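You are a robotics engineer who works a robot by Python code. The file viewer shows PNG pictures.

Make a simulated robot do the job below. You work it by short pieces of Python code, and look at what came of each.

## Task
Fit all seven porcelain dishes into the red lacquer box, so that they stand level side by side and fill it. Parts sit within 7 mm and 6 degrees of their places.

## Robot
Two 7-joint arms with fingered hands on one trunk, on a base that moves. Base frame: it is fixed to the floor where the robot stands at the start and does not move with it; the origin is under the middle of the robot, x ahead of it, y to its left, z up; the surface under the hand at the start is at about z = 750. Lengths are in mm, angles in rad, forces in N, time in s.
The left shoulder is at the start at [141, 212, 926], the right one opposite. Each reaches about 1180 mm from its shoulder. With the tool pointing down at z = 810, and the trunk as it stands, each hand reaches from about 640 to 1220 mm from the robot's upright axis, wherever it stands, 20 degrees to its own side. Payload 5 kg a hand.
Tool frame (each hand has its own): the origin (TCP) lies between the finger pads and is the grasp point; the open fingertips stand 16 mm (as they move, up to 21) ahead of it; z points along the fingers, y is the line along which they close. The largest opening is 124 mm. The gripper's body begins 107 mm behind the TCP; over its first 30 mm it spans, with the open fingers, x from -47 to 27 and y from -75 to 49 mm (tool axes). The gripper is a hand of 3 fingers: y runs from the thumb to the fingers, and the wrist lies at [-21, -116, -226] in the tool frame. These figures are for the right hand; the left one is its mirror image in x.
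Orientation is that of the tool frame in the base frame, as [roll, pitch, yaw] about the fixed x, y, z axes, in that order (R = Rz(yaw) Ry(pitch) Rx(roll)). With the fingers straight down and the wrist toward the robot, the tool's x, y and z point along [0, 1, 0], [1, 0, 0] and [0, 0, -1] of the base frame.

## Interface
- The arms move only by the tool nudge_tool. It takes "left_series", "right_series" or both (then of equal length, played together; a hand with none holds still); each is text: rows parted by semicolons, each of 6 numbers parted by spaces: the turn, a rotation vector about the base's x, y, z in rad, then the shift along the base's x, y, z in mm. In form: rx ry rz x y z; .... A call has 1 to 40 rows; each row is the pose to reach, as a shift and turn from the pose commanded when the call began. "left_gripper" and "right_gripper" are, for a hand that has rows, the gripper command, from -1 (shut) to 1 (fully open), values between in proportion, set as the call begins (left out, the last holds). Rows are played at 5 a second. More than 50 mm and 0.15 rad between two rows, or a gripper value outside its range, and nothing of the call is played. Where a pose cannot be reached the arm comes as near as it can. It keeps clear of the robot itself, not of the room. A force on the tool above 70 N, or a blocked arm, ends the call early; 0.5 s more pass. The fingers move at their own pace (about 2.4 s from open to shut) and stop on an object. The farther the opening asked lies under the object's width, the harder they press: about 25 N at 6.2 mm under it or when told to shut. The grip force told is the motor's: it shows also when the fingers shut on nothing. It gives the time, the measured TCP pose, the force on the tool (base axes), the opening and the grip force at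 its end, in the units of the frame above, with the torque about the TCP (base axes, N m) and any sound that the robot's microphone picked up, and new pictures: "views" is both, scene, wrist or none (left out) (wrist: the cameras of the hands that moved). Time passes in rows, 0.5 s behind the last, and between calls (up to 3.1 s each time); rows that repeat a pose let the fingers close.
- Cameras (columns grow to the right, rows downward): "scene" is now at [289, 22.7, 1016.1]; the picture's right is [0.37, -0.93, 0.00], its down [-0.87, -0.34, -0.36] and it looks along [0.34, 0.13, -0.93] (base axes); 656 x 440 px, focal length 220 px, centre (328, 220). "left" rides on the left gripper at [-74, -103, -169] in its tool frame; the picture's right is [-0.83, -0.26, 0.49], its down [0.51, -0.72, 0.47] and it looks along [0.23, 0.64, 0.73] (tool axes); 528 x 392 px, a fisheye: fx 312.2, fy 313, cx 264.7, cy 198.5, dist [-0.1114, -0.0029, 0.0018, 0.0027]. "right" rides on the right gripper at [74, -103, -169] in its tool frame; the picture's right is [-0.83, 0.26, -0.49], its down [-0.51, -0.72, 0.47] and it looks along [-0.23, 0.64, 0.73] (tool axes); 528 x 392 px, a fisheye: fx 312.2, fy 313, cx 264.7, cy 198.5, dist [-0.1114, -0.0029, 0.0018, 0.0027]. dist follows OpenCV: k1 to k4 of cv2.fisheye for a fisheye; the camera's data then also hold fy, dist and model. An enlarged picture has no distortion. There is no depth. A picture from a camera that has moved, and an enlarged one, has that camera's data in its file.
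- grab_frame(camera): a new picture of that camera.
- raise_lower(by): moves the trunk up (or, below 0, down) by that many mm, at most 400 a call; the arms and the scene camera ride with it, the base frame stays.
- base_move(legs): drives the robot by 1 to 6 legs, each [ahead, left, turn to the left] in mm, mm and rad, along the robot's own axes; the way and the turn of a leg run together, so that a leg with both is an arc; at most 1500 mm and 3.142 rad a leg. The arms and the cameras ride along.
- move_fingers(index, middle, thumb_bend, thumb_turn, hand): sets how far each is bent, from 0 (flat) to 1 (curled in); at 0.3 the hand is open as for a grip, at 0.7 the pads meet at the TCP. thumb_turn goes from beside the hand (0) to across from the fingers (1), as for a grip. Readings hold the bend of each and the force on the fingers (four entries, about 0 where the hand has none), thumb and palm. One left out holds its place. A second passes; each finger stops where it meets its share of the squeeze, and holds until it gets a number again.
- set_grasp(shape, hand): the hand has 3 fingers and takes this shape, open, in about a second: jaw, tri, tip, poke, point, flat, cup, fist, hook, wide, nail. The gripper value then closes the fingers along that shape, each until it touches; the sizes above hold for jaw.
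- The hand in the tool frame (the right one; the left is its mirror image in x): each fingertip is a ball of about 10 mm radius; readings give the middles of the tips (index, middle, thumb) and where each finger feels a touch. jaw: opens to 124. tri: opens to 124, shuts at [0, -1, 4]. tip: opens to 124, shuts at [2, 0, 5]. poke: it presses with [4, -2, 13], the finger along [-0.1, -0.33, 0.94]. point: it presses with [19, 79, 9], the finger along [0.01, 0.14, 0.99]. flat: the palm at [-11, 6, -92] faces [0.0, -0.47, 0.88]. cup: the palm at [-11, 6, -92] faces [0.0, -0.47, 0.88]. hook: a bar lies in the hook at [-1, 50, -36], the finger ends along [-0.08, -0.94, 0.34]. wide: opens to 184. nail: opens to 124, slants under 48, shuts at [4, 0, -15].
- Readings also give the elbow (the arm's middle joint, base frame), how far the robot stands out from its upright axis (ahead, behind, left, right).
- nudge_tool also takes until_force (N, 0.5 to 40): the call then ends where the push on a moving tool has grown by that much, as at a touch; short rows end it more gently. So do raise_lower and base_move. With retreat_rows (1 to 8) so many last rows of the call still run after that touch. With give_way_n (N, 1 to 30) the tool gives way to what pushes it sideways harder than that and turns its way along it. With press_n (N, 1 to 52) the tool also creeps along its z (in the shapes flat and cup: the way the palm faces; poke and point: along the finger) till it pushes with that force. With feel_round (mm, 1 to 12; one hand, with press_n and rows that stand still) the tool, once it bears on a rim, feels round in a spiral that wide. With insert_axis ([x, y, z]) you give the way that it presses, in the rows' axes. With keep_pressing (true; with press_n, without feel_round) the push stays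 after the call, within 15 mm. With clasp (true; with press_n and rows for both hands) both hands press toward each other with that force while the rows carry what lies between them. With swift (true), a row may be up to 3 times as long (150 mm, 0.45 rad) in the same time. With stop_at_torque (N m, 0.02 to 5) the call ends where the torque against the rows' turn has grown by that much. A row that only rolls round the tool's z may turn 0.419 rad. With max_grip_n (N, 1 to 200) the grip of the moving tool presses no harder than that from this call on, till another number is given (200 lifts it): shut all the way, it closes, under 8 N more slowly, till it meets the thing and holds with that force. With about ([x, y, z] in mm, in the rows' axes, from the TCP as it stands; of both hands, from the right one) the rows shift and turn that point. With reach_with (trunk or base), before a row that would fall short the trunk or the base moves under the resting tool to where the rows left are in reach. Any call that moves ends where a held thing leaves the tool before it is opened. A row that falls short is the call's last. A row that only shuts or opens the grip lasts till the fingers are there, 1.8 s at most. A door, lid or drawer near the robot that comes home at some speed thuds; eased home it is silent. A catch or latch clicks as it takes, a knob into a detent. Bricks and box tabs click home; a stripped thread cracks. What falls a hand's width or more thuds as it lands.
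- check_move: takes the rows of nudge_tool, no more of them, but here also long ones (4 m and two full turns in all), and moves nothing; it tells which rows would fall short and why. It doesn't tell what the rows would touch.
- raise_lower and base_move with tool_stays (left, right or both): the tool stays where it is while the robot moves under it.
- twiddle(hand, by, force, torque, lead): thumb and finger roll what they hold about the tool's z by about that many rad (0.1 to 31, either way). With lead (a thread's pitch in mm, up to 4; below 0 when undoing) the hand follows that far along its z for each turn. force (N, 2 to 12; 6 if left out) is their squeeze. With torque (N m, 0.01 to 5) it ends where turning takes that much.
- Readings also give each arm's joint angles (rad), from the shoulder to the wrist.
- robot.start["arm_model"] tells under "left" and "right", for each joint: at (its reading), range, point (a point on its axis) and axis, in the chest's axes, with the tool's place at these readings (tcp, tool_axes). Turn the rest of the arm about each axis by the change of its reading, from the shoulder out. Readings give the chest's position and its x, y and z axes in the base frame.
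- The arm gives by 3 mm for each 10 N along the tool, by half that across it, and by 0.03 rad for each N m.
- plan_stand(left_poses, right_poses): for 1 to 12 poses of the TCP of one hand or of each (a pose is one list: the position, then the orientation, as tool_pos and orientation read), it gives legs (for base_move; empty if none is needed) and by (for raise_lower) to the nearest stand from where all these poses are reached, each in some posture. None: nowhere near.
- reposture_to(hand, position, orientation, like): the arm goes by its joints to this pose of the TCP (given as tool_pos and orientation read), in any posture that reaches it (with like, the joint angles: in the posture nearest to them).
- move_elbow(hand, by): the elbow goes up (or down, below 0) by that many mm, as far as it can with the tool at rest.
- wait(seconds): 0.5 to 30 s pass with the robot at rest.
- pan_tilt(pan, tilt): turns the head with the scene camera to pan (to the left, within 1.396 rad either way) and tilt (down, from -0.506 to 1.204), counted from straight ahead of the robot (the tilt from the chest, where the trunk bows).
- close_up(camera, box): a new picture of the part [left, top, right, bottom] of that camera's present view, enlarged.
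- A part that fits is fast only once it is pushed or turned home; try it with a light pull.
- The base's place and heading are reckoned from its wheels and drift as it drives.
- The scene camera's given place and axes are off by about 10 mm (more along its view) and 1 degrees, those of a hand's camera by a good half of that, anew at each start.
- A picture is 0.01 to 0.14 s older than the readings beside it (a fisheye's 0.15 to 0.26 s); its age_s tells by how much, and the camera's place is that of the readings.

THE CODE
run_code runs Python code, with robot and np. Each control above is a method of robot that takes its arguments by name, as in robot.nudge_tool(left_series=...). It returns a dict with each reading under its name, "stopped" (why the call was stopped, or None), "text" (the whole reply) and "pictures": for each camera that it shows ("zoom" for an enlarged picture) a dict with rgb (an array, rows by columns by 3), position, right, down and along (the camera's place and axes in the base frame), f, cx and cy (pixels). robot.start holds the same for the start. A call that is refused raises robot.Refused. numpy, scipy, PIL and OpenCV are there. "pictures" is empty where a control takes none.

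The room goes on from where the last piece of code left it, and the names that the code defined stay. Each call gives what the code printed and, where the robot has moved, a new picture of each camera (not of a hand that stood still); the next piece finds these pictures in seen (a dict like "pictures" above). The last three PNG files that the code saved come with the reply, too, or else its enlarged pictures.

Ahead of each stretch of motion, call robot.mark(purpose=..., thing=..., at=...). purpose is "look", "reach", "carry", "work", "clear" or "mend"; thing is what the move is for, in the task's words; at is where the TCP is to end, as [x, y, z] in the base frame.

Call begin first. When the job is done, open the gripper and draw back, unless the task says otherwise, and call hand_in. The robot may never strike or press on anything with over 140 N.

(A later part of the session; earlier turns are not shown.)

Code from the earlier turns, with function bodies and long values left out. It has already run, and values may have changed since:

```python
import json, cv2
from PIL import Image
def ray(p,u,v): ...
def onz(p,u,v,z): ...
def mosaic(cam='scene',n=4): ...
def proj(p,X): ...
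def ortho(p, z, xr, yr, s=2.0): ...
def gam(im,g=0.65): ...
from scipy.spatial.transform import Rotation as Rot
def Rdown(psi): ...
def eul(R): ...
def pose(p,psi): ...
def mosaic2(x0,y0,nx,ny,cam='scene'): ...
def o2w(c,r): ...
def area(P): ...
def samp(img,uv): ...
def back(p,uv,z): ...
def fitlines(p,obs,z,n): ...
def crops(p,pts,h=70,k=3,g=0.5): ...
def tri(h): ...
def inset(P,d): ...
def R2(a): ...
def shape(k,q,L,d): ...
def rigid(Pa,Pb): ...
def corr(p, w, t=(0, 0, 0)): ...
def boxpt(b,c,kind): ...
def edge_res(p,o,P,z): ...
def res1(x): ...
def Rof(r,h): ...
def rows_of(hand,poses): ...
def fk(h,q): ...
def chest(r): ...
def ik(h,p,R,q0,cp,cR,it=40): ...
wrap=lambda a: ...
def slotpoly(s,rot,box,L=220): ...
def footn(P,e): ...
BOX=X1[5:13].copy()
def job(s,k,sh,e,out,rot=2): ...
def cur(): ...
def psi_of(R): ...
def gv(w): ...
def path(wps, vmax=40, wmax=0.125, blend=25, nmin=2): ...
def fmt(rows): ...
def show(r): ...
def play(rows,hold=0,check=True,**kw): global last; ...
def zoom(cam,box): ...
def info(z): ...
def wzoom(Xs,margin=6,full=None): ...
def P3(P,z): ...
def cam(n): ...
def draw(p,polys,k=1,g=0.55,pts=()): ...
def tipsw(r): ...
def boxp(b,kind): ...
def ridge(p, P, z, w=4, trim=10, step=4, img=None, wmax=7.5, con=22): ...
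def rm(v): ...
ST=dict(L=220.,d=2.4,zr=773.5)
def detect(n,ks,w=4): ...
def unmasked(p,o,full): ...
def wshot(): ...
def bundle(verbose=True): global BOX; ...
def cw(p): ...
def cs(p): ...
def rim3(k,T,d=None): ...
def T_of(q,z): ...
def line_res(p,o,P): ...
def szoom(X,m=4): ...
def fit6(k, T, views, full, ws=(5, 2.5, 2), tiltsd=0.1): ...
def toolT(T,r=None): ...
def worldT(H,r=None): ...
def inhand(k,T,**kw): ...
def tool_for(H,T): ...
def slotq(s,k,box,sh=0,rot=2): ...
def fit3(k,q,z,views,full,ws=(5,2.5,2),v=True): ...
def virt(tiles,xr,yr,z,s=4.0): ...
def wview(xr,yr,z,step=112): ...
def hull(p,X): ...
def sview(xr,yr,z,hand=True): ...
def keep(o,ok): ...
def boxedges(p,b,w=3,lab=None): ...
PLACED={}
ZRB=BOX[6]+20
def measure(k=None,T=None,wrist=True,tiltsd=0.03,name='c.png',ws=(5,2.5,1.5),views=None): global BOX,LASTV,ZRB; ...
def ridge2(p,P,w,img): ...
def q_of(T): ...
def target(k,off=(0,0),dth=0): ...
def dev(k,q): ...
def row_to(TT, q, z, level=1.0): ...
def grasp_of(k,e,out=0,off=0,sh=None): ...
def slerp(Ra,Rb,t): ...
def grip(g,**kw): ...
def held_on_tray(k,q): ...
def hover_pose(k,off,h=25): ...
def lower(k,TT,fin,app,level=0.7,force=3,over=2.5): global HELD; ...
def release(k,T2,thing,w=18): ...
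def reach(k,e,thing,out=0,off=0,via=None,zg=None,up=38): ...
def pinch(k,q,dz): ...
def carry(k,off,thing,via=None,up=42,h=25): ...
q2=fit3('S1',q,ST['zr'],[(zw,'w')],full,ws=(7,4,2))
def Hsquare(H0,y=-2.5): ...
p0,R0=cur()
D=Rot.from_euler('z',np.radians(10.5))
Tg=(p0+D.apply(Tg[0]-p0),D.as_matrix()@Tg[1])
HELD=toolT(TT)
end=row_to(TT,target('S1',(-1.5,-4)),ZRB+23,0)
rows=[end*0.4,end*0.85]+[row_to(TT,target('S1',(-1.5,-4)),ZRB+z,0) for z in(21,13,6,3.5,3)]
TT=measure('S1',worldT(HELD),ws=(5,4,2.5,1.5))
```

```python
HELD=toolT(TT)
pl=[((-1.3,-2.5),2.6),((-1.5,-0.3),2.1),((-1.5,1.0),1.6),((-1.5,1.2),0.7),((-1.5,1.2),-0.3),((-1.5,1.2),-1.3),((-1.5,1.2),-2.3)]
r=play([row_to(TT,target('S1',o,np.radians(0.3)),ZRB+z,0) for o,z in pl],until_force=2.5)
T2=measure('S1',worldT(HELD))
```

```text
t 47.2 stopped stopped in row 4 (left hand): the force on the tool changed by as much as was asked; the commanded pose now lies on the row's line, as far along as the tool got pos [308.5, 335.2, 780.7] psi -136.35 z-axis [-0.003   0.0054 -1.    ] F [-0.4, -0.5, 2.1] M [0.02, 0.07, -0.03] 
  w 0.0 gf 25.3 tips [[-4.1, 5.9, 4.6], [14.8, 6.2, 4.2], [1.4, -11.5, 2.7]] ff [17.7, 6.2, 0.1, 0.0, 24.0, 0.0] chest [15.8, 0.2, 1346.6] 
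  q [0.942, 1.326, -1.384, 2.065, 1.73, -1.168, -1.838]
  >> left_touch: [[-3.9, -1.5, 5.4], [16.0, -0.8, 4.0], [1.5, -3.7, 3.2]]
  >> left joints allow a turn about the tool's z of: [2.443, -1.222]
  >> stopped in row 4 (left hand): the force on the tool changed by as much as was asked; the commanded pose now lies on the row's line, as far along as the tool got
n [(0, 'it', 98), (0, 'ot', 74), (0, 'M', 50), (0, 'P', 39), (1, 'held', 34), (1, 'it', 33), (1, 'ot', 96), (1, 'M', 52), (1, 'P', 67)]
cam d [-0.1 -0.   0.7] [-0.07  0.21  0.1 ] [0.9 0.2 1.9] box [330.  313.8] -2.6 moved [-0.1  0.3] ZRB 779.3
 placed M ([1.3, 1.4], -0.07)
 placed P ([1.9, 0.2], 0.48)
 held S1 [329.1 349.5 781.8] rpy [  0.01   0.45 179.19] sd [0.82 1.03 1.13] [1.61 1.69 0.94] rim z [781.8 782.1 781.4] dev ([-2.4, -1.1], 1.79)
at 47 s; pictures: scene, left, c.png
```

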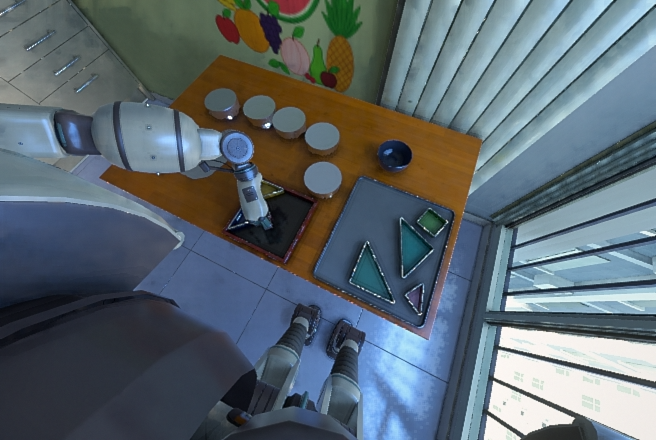

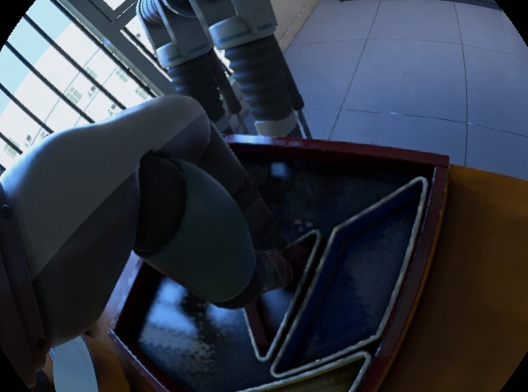

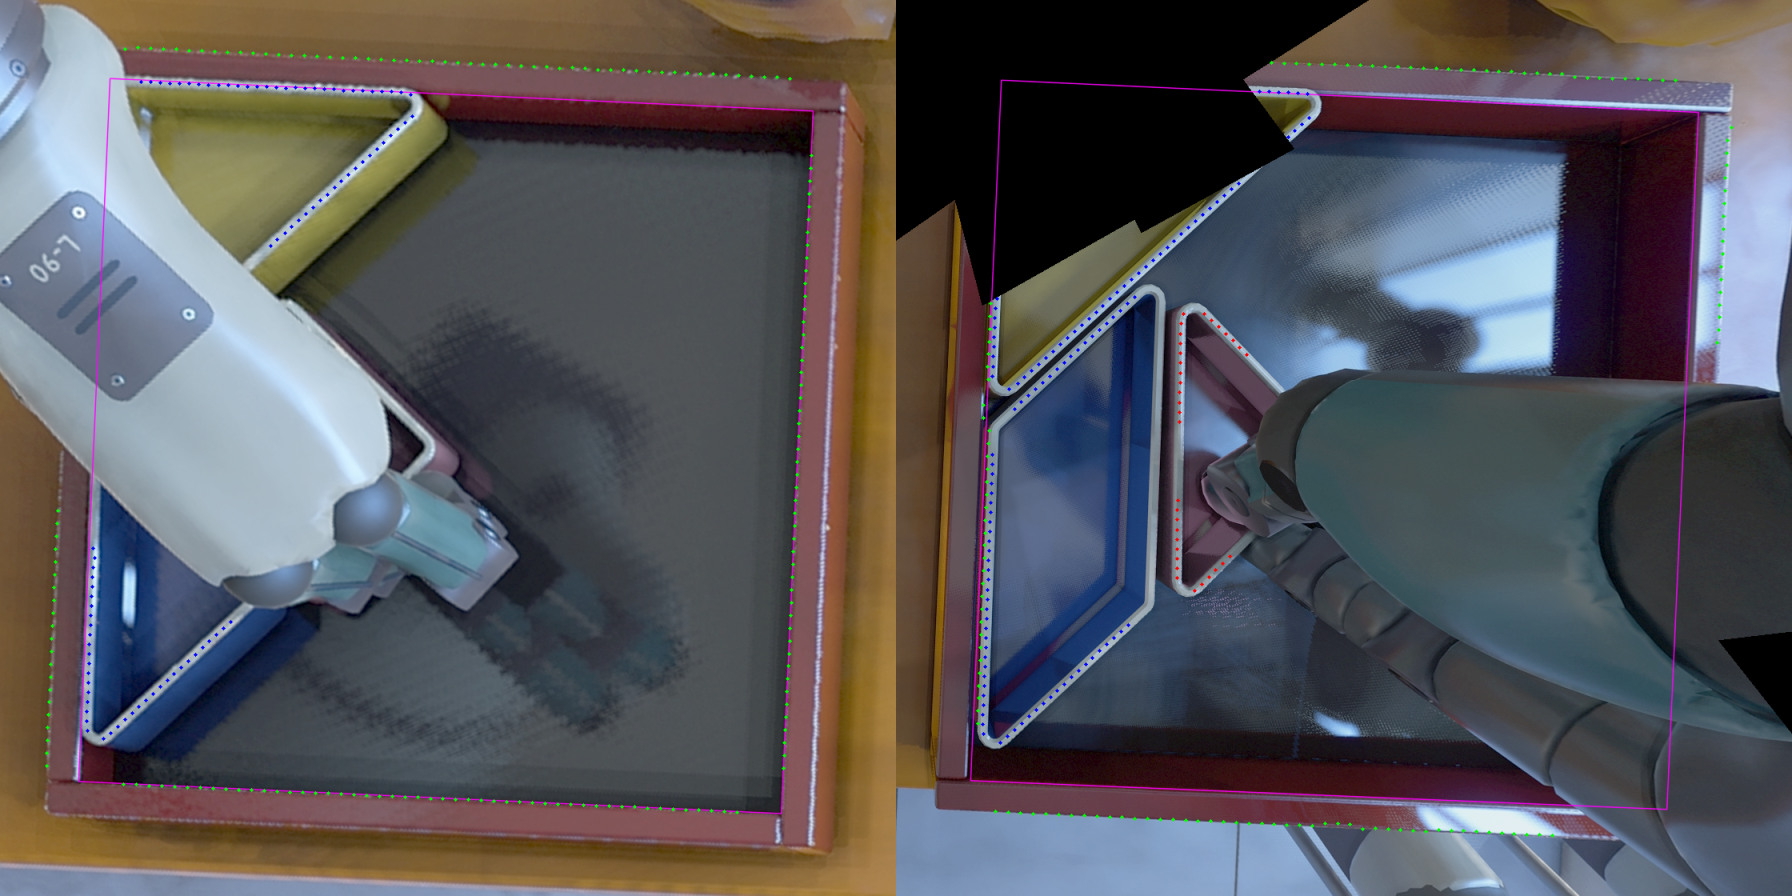

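```python
PLACED['S1']=q_of(T2)
V=[dict(LASTV[0],ok=np.ones_like(LASTV[0]['ok'])),LASTV[1]]
measure(views=V,ws=(3,2.5,1.5))
```

```text
n [(0, 'it', 98), (0, 'ot', 82), (0, 'M', 54), (0, 'P', 45), (0, 'S1', 8), (1, 'it', 32), (1, 'ot', 96), (1, 'M', 53), (1, 'P', 98), (1, 'S1', 33)]
cam d [-0.1 -0.   0.8] [-0.04  0.23  0.04] [1.1 0.5 2. ] box [330.  313.8] -2.62 moved [ 0. -0.] ZRB 779.6
 placed M ([1.1, 1.3], -0.05)
 placed P ([1.9, -0.0], 0.45)
 placed S1 ([-3.0, -2.4], 1.52)
at 47 s; pictures: c.png
```

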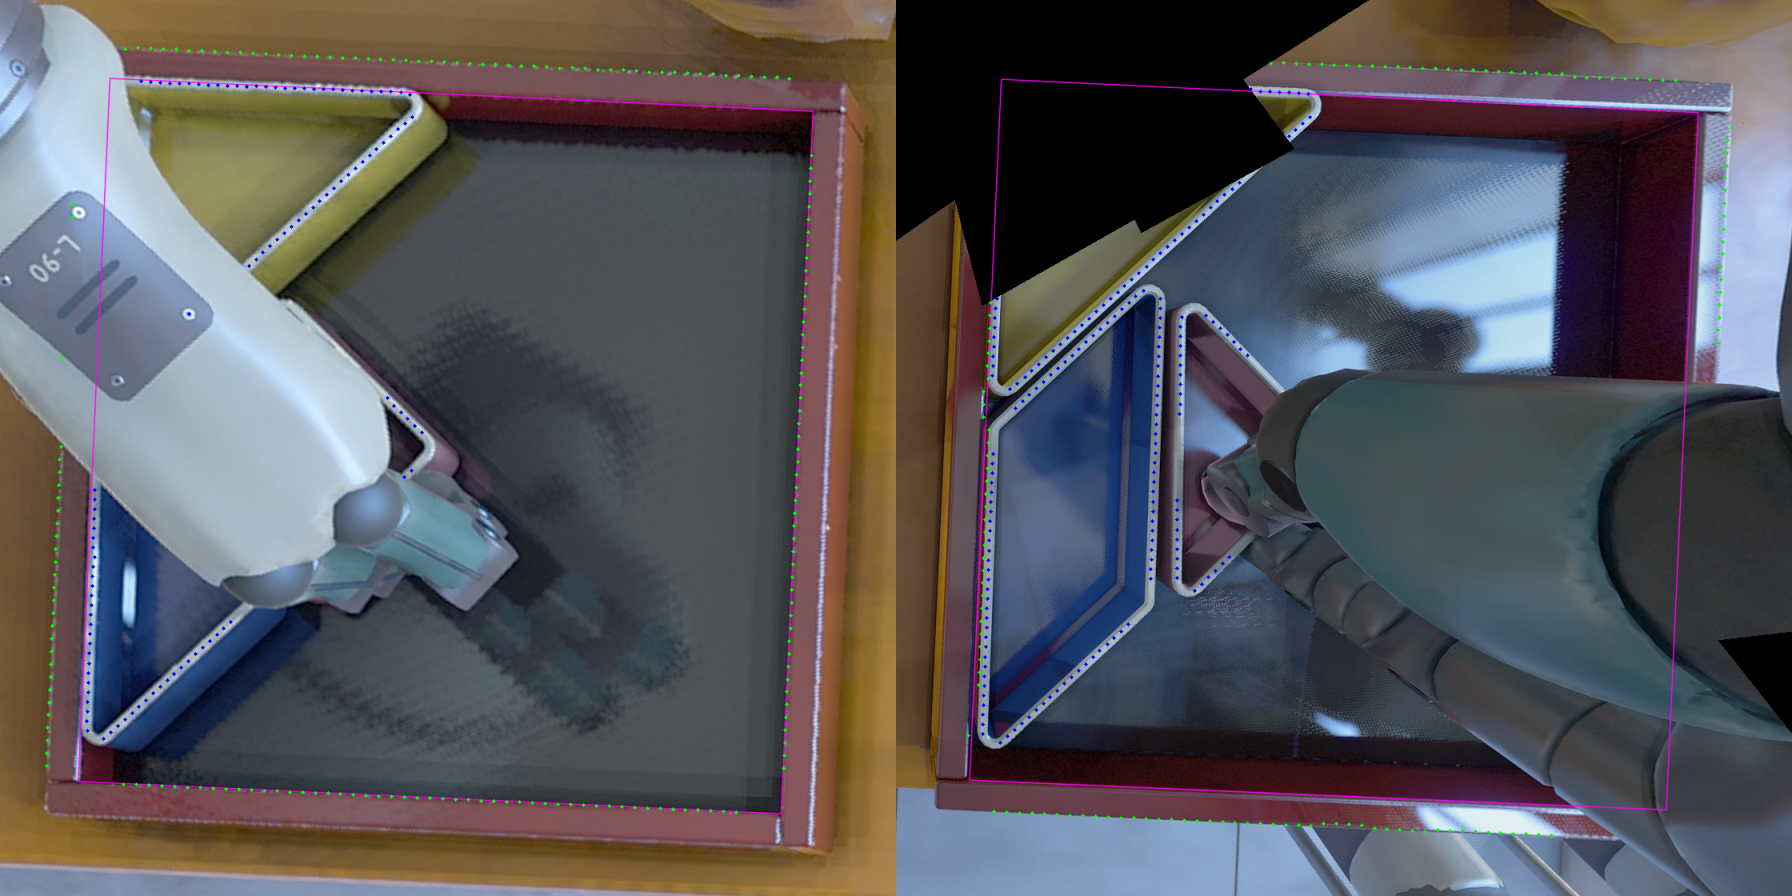

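```python
def slide(k,fin,dth=0,lift=1.0):
    T=T_of(PLACED[k],ZRB); H=toolT(T); d0=np.array(dev(k,PLACED[k])[0]); a0=np.radians(dev(k,PLACED[k])[1]); fin=np.array(fin,float)
    rows=[row_to(T,target(k,d0+(fin-d0)*a,a0+(dth-a0)*a),ZRB+z,0) for a,z in[(0.2,lift),(0.7,lift),(1,lift),(1,0.1)]]
    r=play(rows,check=False); PLACED[k]=q_of(worldT(H)); remeasure()
def remeasure():
    xr=(BOX[0]-140,BOX[0]+140); yr=(BOX[1]-140,BOX[1]+140)
    measure(views=[sview(xr,yr,780,hand=False),wview(xr,yr,780)],ws=(3,3,2.5,1.5))
slide('S1',(-1.2,1.4),np.radians(0.4))
```

```text
t 48.4 stopped None pos [309.2, 341.3, 780.9] psi -137.56 z-axis [ 0.0048  0.003  -1.    ] F [0.0, -0.5, 0.3] M [0.08, 0.06, -0.01] 
  w 0.0 gf 24.7 tips [[-7.7, 6.8, 4.9], [15.5, 6.4, 4.4], [0.8, -9.8, 3.4]] ff [15.2, 7.7, 0.0, 0.0, 25.3, 0.0] chest [15.9, 0.2, 1346.6] 
  q [0.942, 1.332, -1.381, 2.058, 1.731, -1.178, -1.868]
  >> left_touch: [[-7.4, -0.6, 4.8], [15.8, 0.0, 5.8], [1.1, -3.7, 3.9]]
  >> left joints allow a turn about the tool's z of: [2.269, -1.222]
n [(0, 'it', 98), (0, 'ot', 82), (0, 'M', 55), (0, 'P', 1), (0, 'S1', 21), (1, 'it', 36), (1, 'ot', 93), (1, 'M', 58), (1, 'P', 30), (1, 'S1', 15)]
cam d [-0.1 -0.1  0.9] [-0.08  0.27  0.06] [0.9 1.5 1.9] box [330.4 314.3] -2.85 moved [0.4 0.5] ZRB 779.8
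 placed M ([1.0, 1.1], -0.14)
 placed P ([3.0, -2.1], 3.54)
 placed S1 ([-0.7, 1.7], 0.14)
at 48 s; pictures: scene, left, c.png
```

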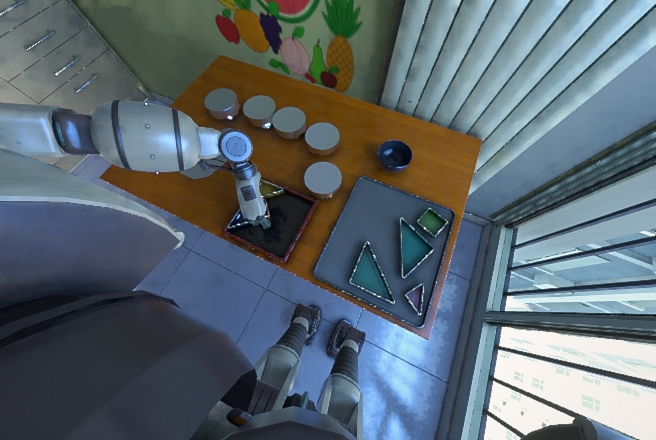

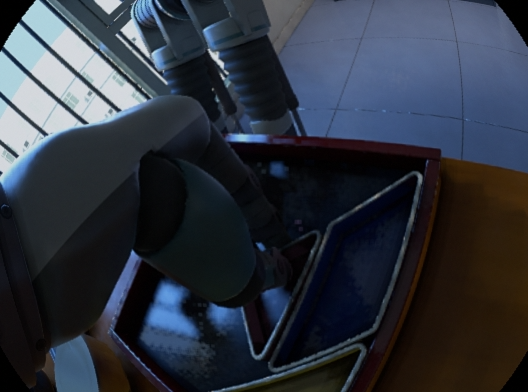

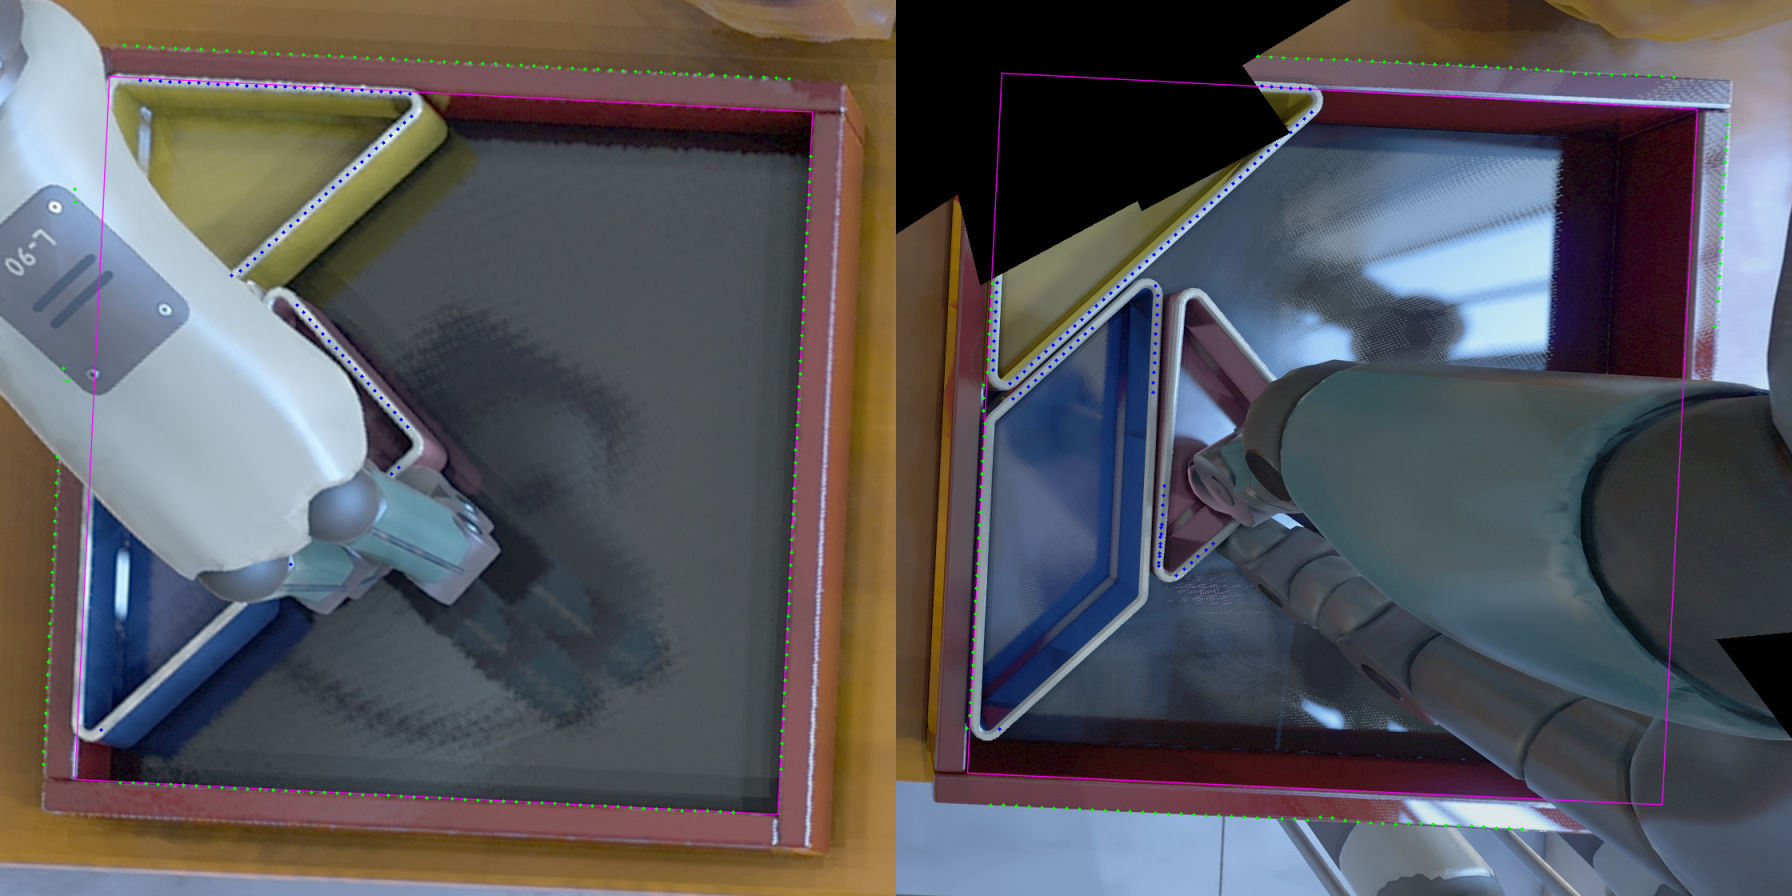

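```python
last=robot.wait(seconds=0.5); show(last)
PLACED['P']=target('P',(2.5,1.0)); PLACED['S1']=target('S1',(-0.8,1.7),np.radians(-0.5))
remeasure()
```

```text
t 48.9 stopped None pos [309.2, 341.2, 780.8] psi -137.67 z-axis [ 0.0048  0.003  -1.    ] F [-0.5, -0.2, 1.1] M [0.01, 0.04, 0.0] 
  w 0.0 gf 24.9 tips [[-6.2, 6.3, 4.9], [15.5, 6.4, 4.4], [2.0, -10.8, 3.0]] ff [16.7, 7.4, 0.0, 0.1, 27.0, 0.0] chest [15.8, 0.3, 1346.6] 
  q [0.942, 1.33, -1.381, 2.058, 1.73, -1.178, -1.868]
  >> left_mean force: [-0.21, 0.08, 0.34]
  >> left_touch: [[-6.0, 0.0, 4.4], [15.7, 0.2, 4.9], [0.7, -4.3, 4.5]]
  >> right_mean force: [0.01, 0.05, -0.01]
n [(0, 'it', 98), (0, 'ot', 80), (0, 'M', 54), (0, 'P', 44), (0, 'S1', 21), (1, 'it', 36), (1, 'ot', 94), (1, 'M', 57), (1, 'P', 97), (1, 'S1', 14)]
cam d [-0.1 -0.1  0.8] [-0.14  0.25  0.09] [1.  0.9 1.8] box [330.4 314.6] -2.83 moved [0.1 0.3] ZRB 779.7
 placed M ([1.1, 1.1], -0.09)
 placed P ([2.1, 1.3], -0.09)
 placed S1 ([-0.2, 1.2], -0.12)
at 49 s; pictures: scene, c.png
```

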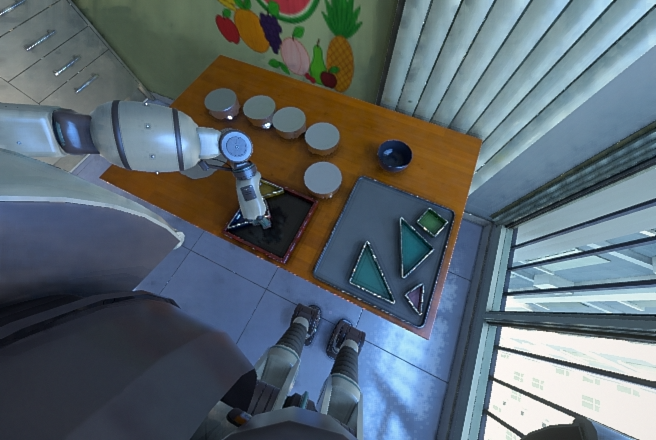

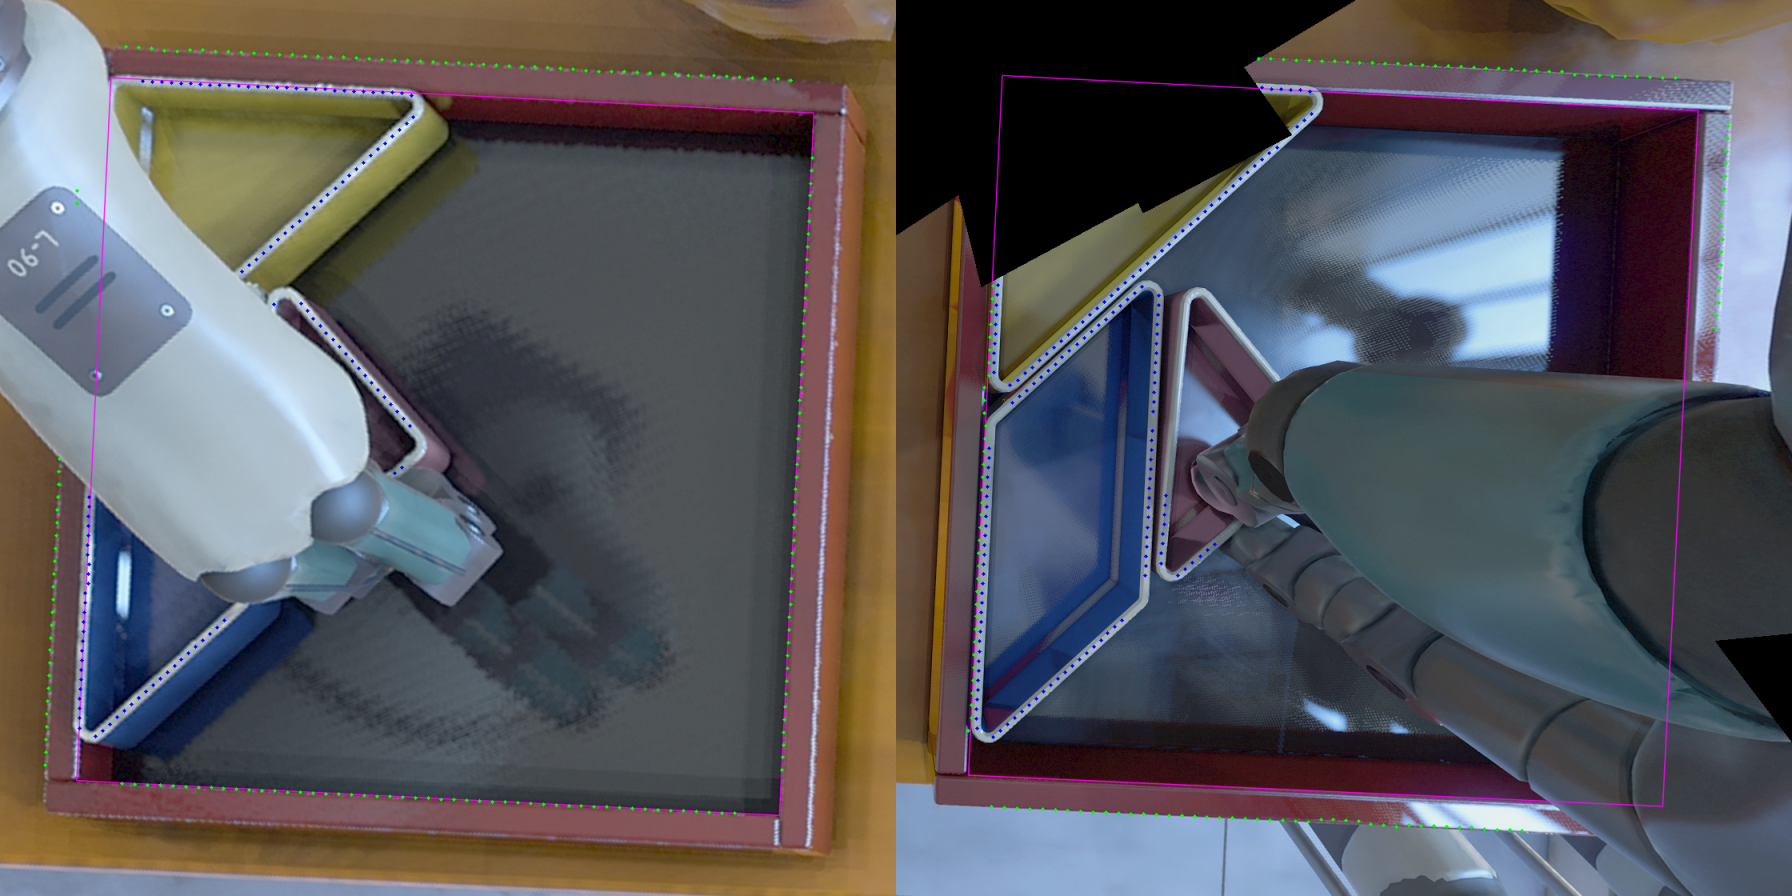

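```python
qq=PLACED.pop('S1'); V=LASTV
T2=measure('S1',T_of(qq,ZRB+1),views=V,tiltsd=0.15,ws=(5,4,2.5,1.5),name='d.png')
r=release('S1',T2,'small triangle dish',17)
remeasure()
```

```text
n [(0, 'held', 22), (0, 'it', 98), (0, 'ot', 80), (0, 'M', 53), (0, 'P', 44), (1, 'held', 31), (1, 'it', 36), (1, 'ot', 94), (1, 'M', 55), (1, 'P', 68)]
cam d [-0.1 -0.1  0.8] [-0.16  0.26  0.09] [1.  0.8 1.9] box [330.4 314.6] -2.83 moved [ 0. -0.] ZRB 779.7
 placed M ([1.1, 1.1], -0.09)
 placed P ([2.1, 1.2], -0.11)
 held S1 [331.9 351.5 781.7] rpy [  1.24   4.05 176.48] sd [0.74 0.83 0.44] [2.87 0.99 0.52] rim z [782.4 784.8 777.8] dev ([-0.4, 0.3], -0.73)
t 50.5 stopped None pos [309.3, 341.2, 780.8] psi -137.67 z-axis [ 0.0048  0.003  -1.    ] F [-0.1, 0.4, -0.2] M [0.02, -0.01, -0.01] 
  w 16.8 gf 0.0 tips [[-7.6, 18.1, 4.6], [15.7, 17.9, 5.1], [0.1, -20.0, 3.4]] ff [0.0, 0.0, 0.0, 0.0, 0.2, 0.0] chest [15.9, 0.3, 1346.7] 
  q [0.942, 1.332, -1.381, 2.058, 1.73, -1.176, -1.868]
  >> left_mean force: [0.16, 0.07, 0.31]
  >> right_mean force: [0.06, 0.04, 0.09]
  >> left joints allow a turn about the tool's z of: [2.269, -1.222]
n [(0, 'it', 98), (0, 'ot', 81), (0, 'M', 54), (0, 'P', 44), (0, 'S1', 23), (1, 'it', 35), (1, 'ot', 94), (1, 'M', 57), (1, 'P', 97), (1, 'S1', 32)]
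cam d [-0.1 -0.1  0.7] [-0.16  0.27  0.04] [0.9 1.  1.9] box [330.4 314.7] -2.82 moved [-0.   0.1] ZRB 779.8
 placed M ([1.1, 1.1], -0.12)
 placed P ([2.2, 1.2], -0.08)
 placed S1 ([0.4, 1.0], -0.92)
at 51 s; pictures: scene, left, d.png, c.png
```

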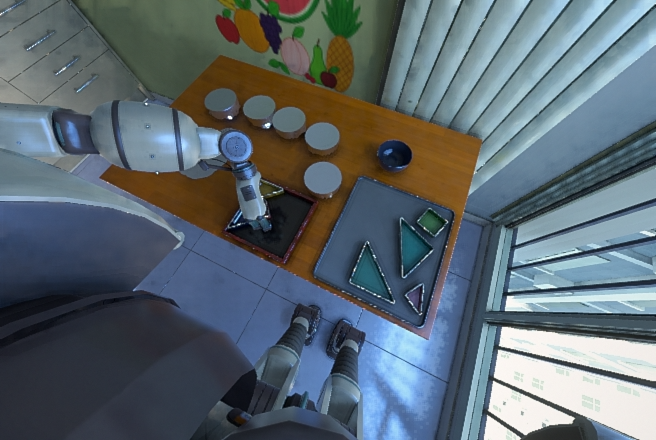

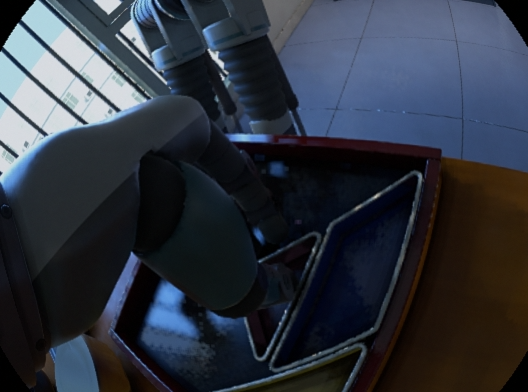

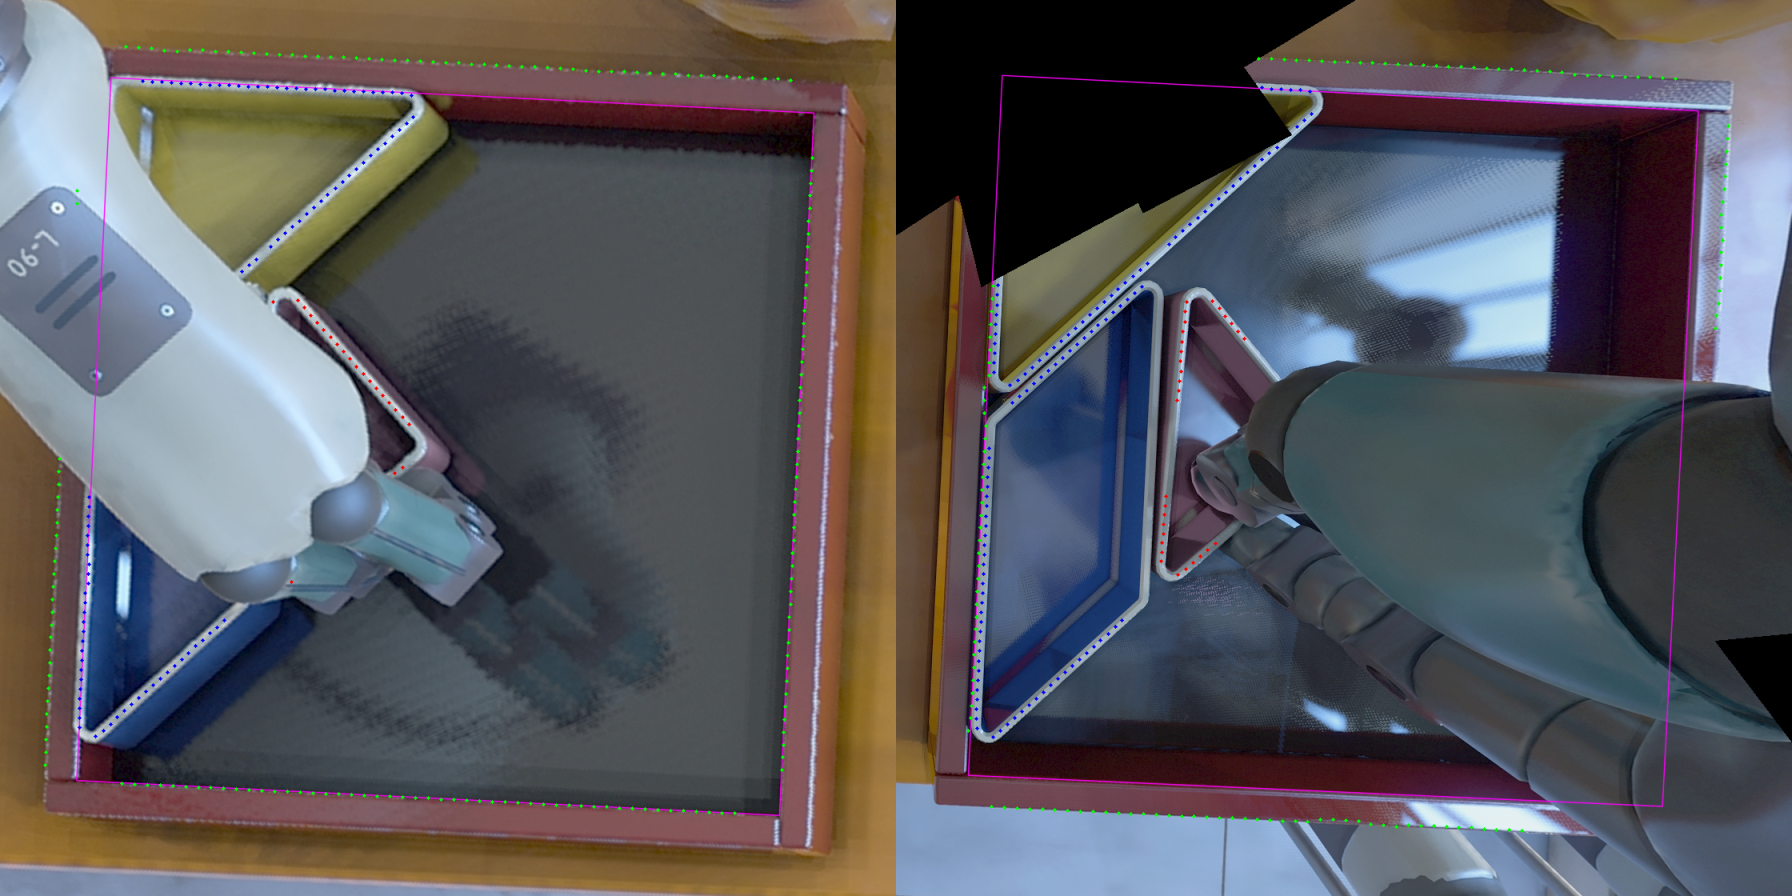

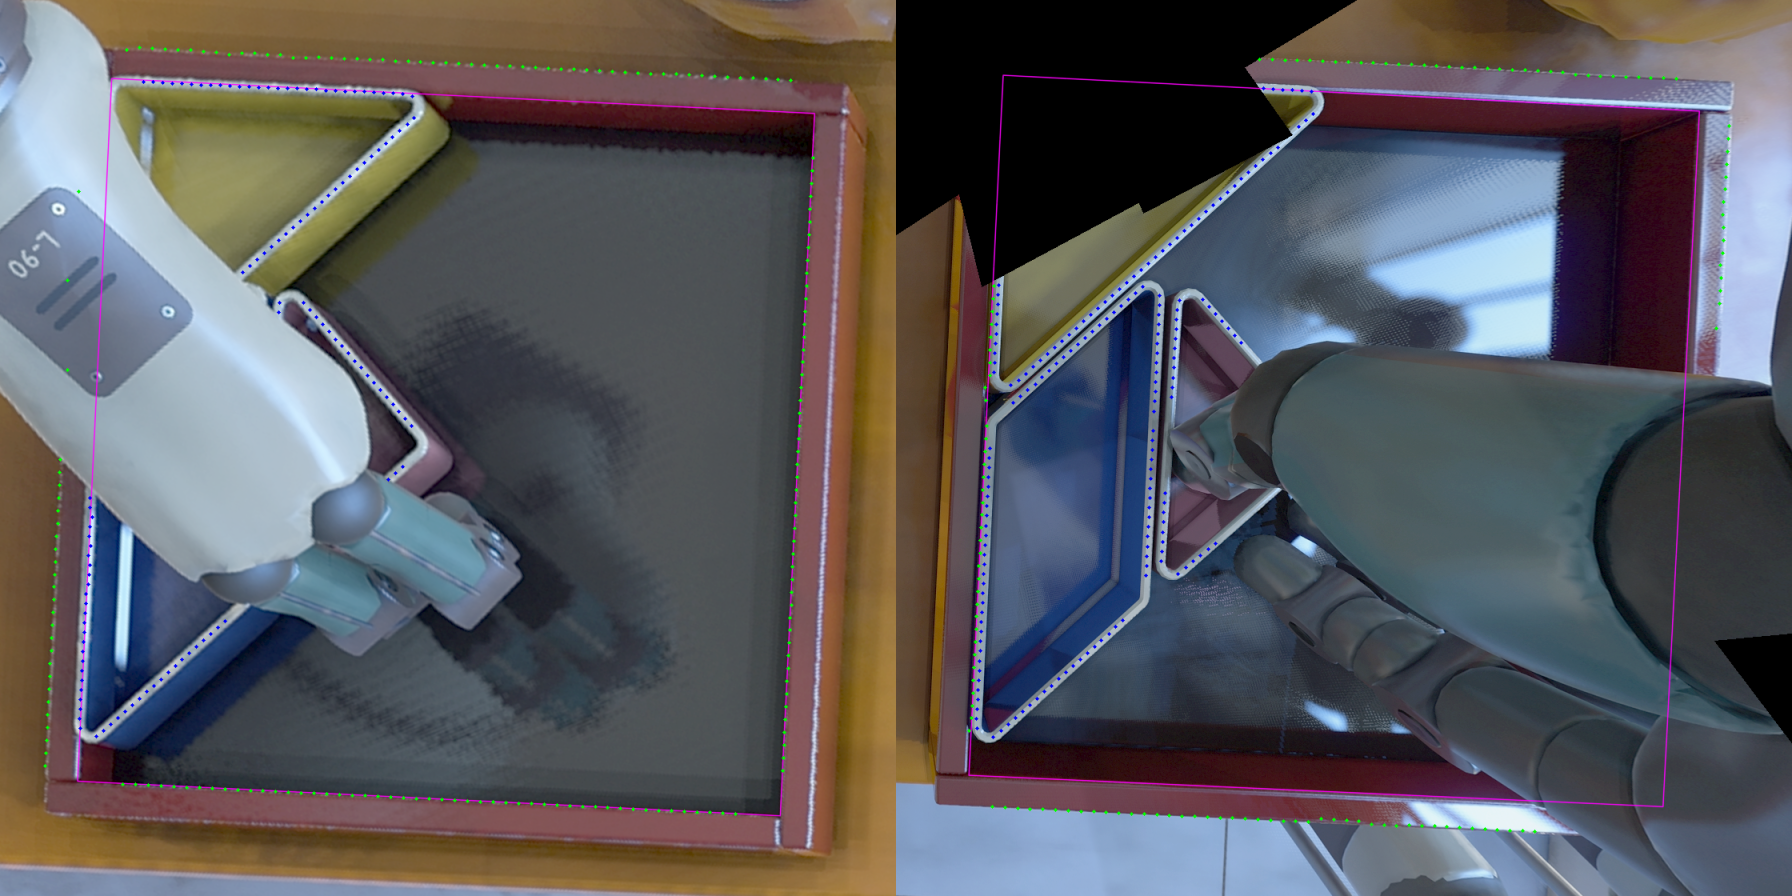

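```python
q=reach('A',2,'large triangle dish',0,0,up=42,zg=774.2)
```

```text
to [ 387.4 -199.1] -117.6 [[309.0, 341.0, 792.0], [310.0, 338.0, 818.0], [315.0, 299.0, 823.0], [384.0, -175.0, 819.0], [387.0, -199.0, 803.0], [387.0, -199.0, 782.0], [387.0, -199.0, 774.0]]
t 54.7 stopped None pos [388.9, -200.7, 775.0] psi -117.33 z-axis [-0.0013 -0.0068 -1.    ] F [-0.5, 0.6, 0.0] M [-0.04, -0.01, 0.01] 
  w 16.8 gf 0.0 tips [[-7.6, 18.1, 4.6], [15.7, 17.9, 5.1], [0.7, -18.9, 3.4]] ff [0.0, 0.1, 0.1, 0.0, 0.0, 0.0] chest [16.1, 0.0, 1346.4] 
  q [1.037, 0.314, -1.424, 1.792, 1.225, -1.094, -0.738]
  >> left joints allow a turn about the tool's z of: [2.967, -2.967]
A fit3 n [[23, 48, 26]] med 0.16 [ 412.8 -154.2] -162.57
[[  49.2   -2.6    0.8]
 [  49.8 -150.    -0.2]
 [ -98.2   -3.3    0.5]]
at 55 s; pictures: scene, left, 377_zoom.png
```

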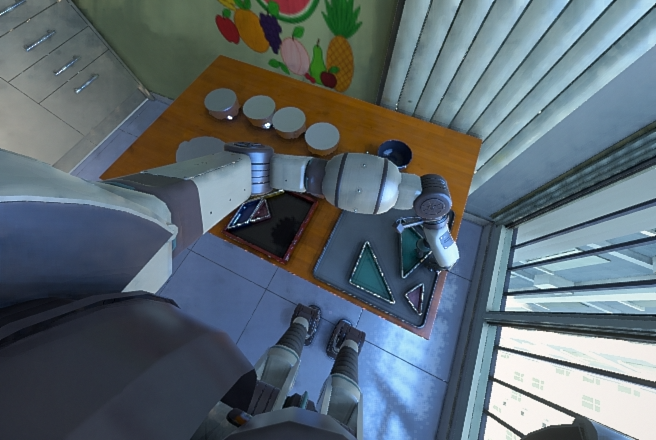

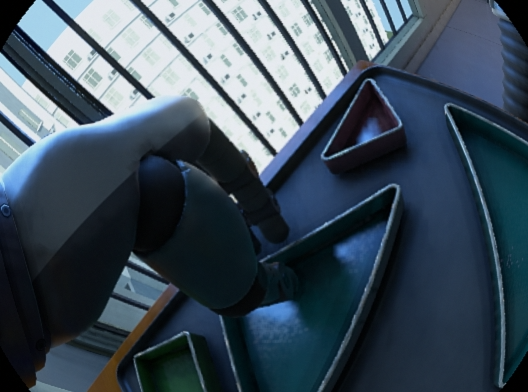

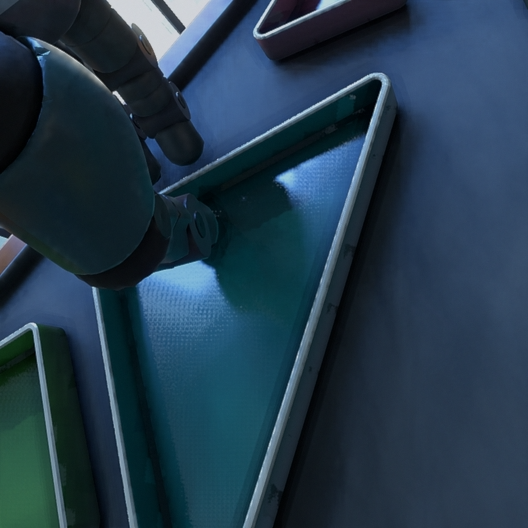

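```python
def pinch(k,q,dz,**kw):
    P=rim3(k,toolT(T_of(q,ST['zr']))); e=np.argmin([abs(P[i,1])+abs(P[(i+1)%len(P),1]) for i in range(len(P))]); a,b=P[e],P[(e+1)%len(P)]
    y=a[1]+(b[1]-a[1])*(0-a[0])/(b[0]-a[0]); d=cur()[1][:,1]*(y+0.3)*0.7; print('wall y',y.round(1))
    if np.linalg.norm(d)<0.9 and abs(dz)<0.3: r=grip(-1,**kw)
    else: r=play([np.r_[0,0,0,d[:2],dz]],hold=6,left_gripper=-1,check=False,**kw)
    return held_on_tray(k,q)
HELD=pinch('A',q,-0.7)
pT,RT=hover_pose('A',(3,-5),32); p0,R0=cur(); print(pT,np.degrees(psi_of(RT)))
wps=[(p0+[0,0,52],R0),([345,90,830],slerp(R0,RT,.35)),(pT+[0,0,12],RT),(pT,RT)]
rows=path(wps,vmax=32,wmax=0.1,blend=20)
def jar_clear(k,rows):
    p0,R0=cur(); out=[]
    for r_ in rows:
        R=Rot.from_rotvec(r_[:3]).as_matrix()@R0; P=rim3(k,HELD,0)@R.T+p0+r_[3:]
        out.append(round(-cv2.pointPolygonTest(P[:,:2].astype(np.float32),(515.,200.),True)-64))
    return out
print(len(rows),jar_clear('A',rows)); print(robot.check_move(left_series=fmt(rows))['text'])
```

```text
wall y -2.9
t 56.2 stopped None pos [389.7, -198.5, 775.0] psi -117.27 z-axis [-0.0026 -0.005  -1.    ] F [-0.2, 0.4, -0.3] M [-0.01, 0.0, -0.06] 
  w 0.0 gf 24.6 tips [[-8.3, 8.7, 4.2], [15.1, 8.6, 5.2], [0.5, -8.4, 2.5]] ff [13.9, 8.9, 0.1, 0.0, 25.2, 0.0] chest [16.0, 0.3, 1346.4] 
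  q [1.037, 0.318, -1.424, 1.792, 1.227, -1.094, -0.744]
  >> left_mean force: [0.06, 0.09, 1.49]
  >> left_touch: [[-7.6, 2.0, 5.1], [14.2, 1.9, 4.9], [0.0, -2.2, 4.7]]
  >> right_mean force: [0.08, 0.29, -0.05]
  >> left joints allow a turn about the tool's z of: [2.967, -2.967]
A fit3 n [[22, 49, 25]] med 0.17 [ 410.9 -154.2] -162.6
[[  47.7    0.7    0.7]
 [  48.5 -146.7   -0.1]
 [ -99.7   -0.2    0.7]]
[294.14475324 278.01154408 812.54664937] -47.48832355232147
22 [223, 223, 206, 172, 138, 107, 78, 53, 36, 29, 35, 49, 65, 75, 79, 82, 91, 104, 122, 139, 148, 148]
every row is in reach
left fingertips at the last pose, as now bent (base frame): [[294.0, 266.0, 807.0], [311.0, 282.0, 806.0], [288.0, 284.0, 808.0]]
at 56 s; pictures: scene, left, 381_zoom.png
```

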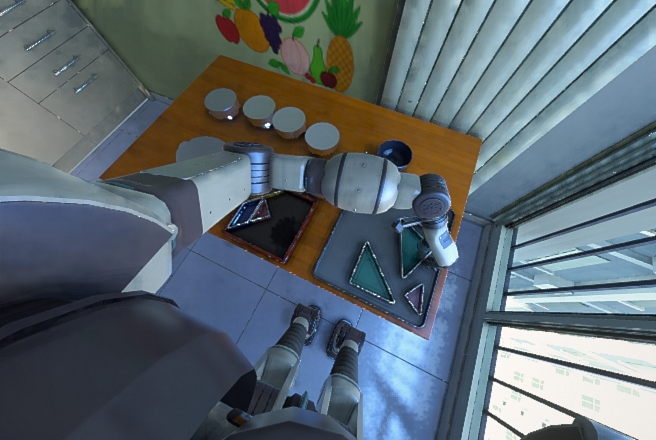

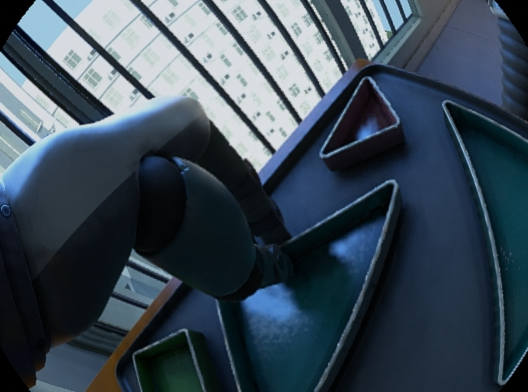

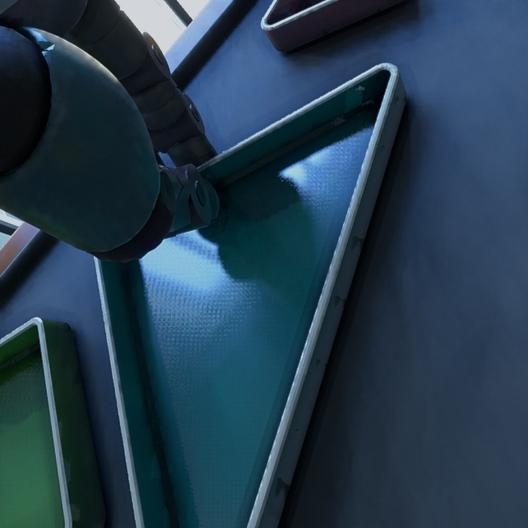

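```python
robot.mark(purpose='carry',thing='large triangle dish',at=(pT+[-3,5,-32]).round().tolist())
r=play([np.r_[0,0,0,0,0,z] for z in(4,12,22,28,30)])
T=worldT(HELD); full=wshot(); zw=wzoom(rim3('A',T,-10),full=full); zs=szoom(rim3('A',T,-8))
Image.fromarray(np.hstack([draw(cw(zw),[rim3('A',T)],880/528,0.5),draw(cs(zs),[rim3('A',T)],2,0.5)[:,200:1100]])).save('c.png')
```

```text
t 57.5 stopped None pos [390.7, -198.0, 803.9] psi -117.16 z-axis [-0.0052 -0.0036 -1.    ] F [-0.4, 0.4, -0.9] M [-0.04, 0.05, 0.04] 
  w 0.0 gf 24.6 tips [[-8.3, 8.7, 4.2], [15.1, 8.6, 5.2], [-0.1, -8.6, 3.7]] ff [15.1, 8.7, 0.1, 0.0, 23.7, 0.0] chest [15.1, -0.4, 1346.3] 
  q [1.073, 0.321, -1.417, 1.838, 1.246, -1.119, -0.695]
  >> left_touch: [[-7.9, 1.3, 5.5], [14.5, 1.4, 5.2], [-0.4, -0.7, 2.7]]
  >> left joints allow a turn about the tool's z of: [2.967, -2.967]
at 58 s; pictures: scene, left, c.png
```

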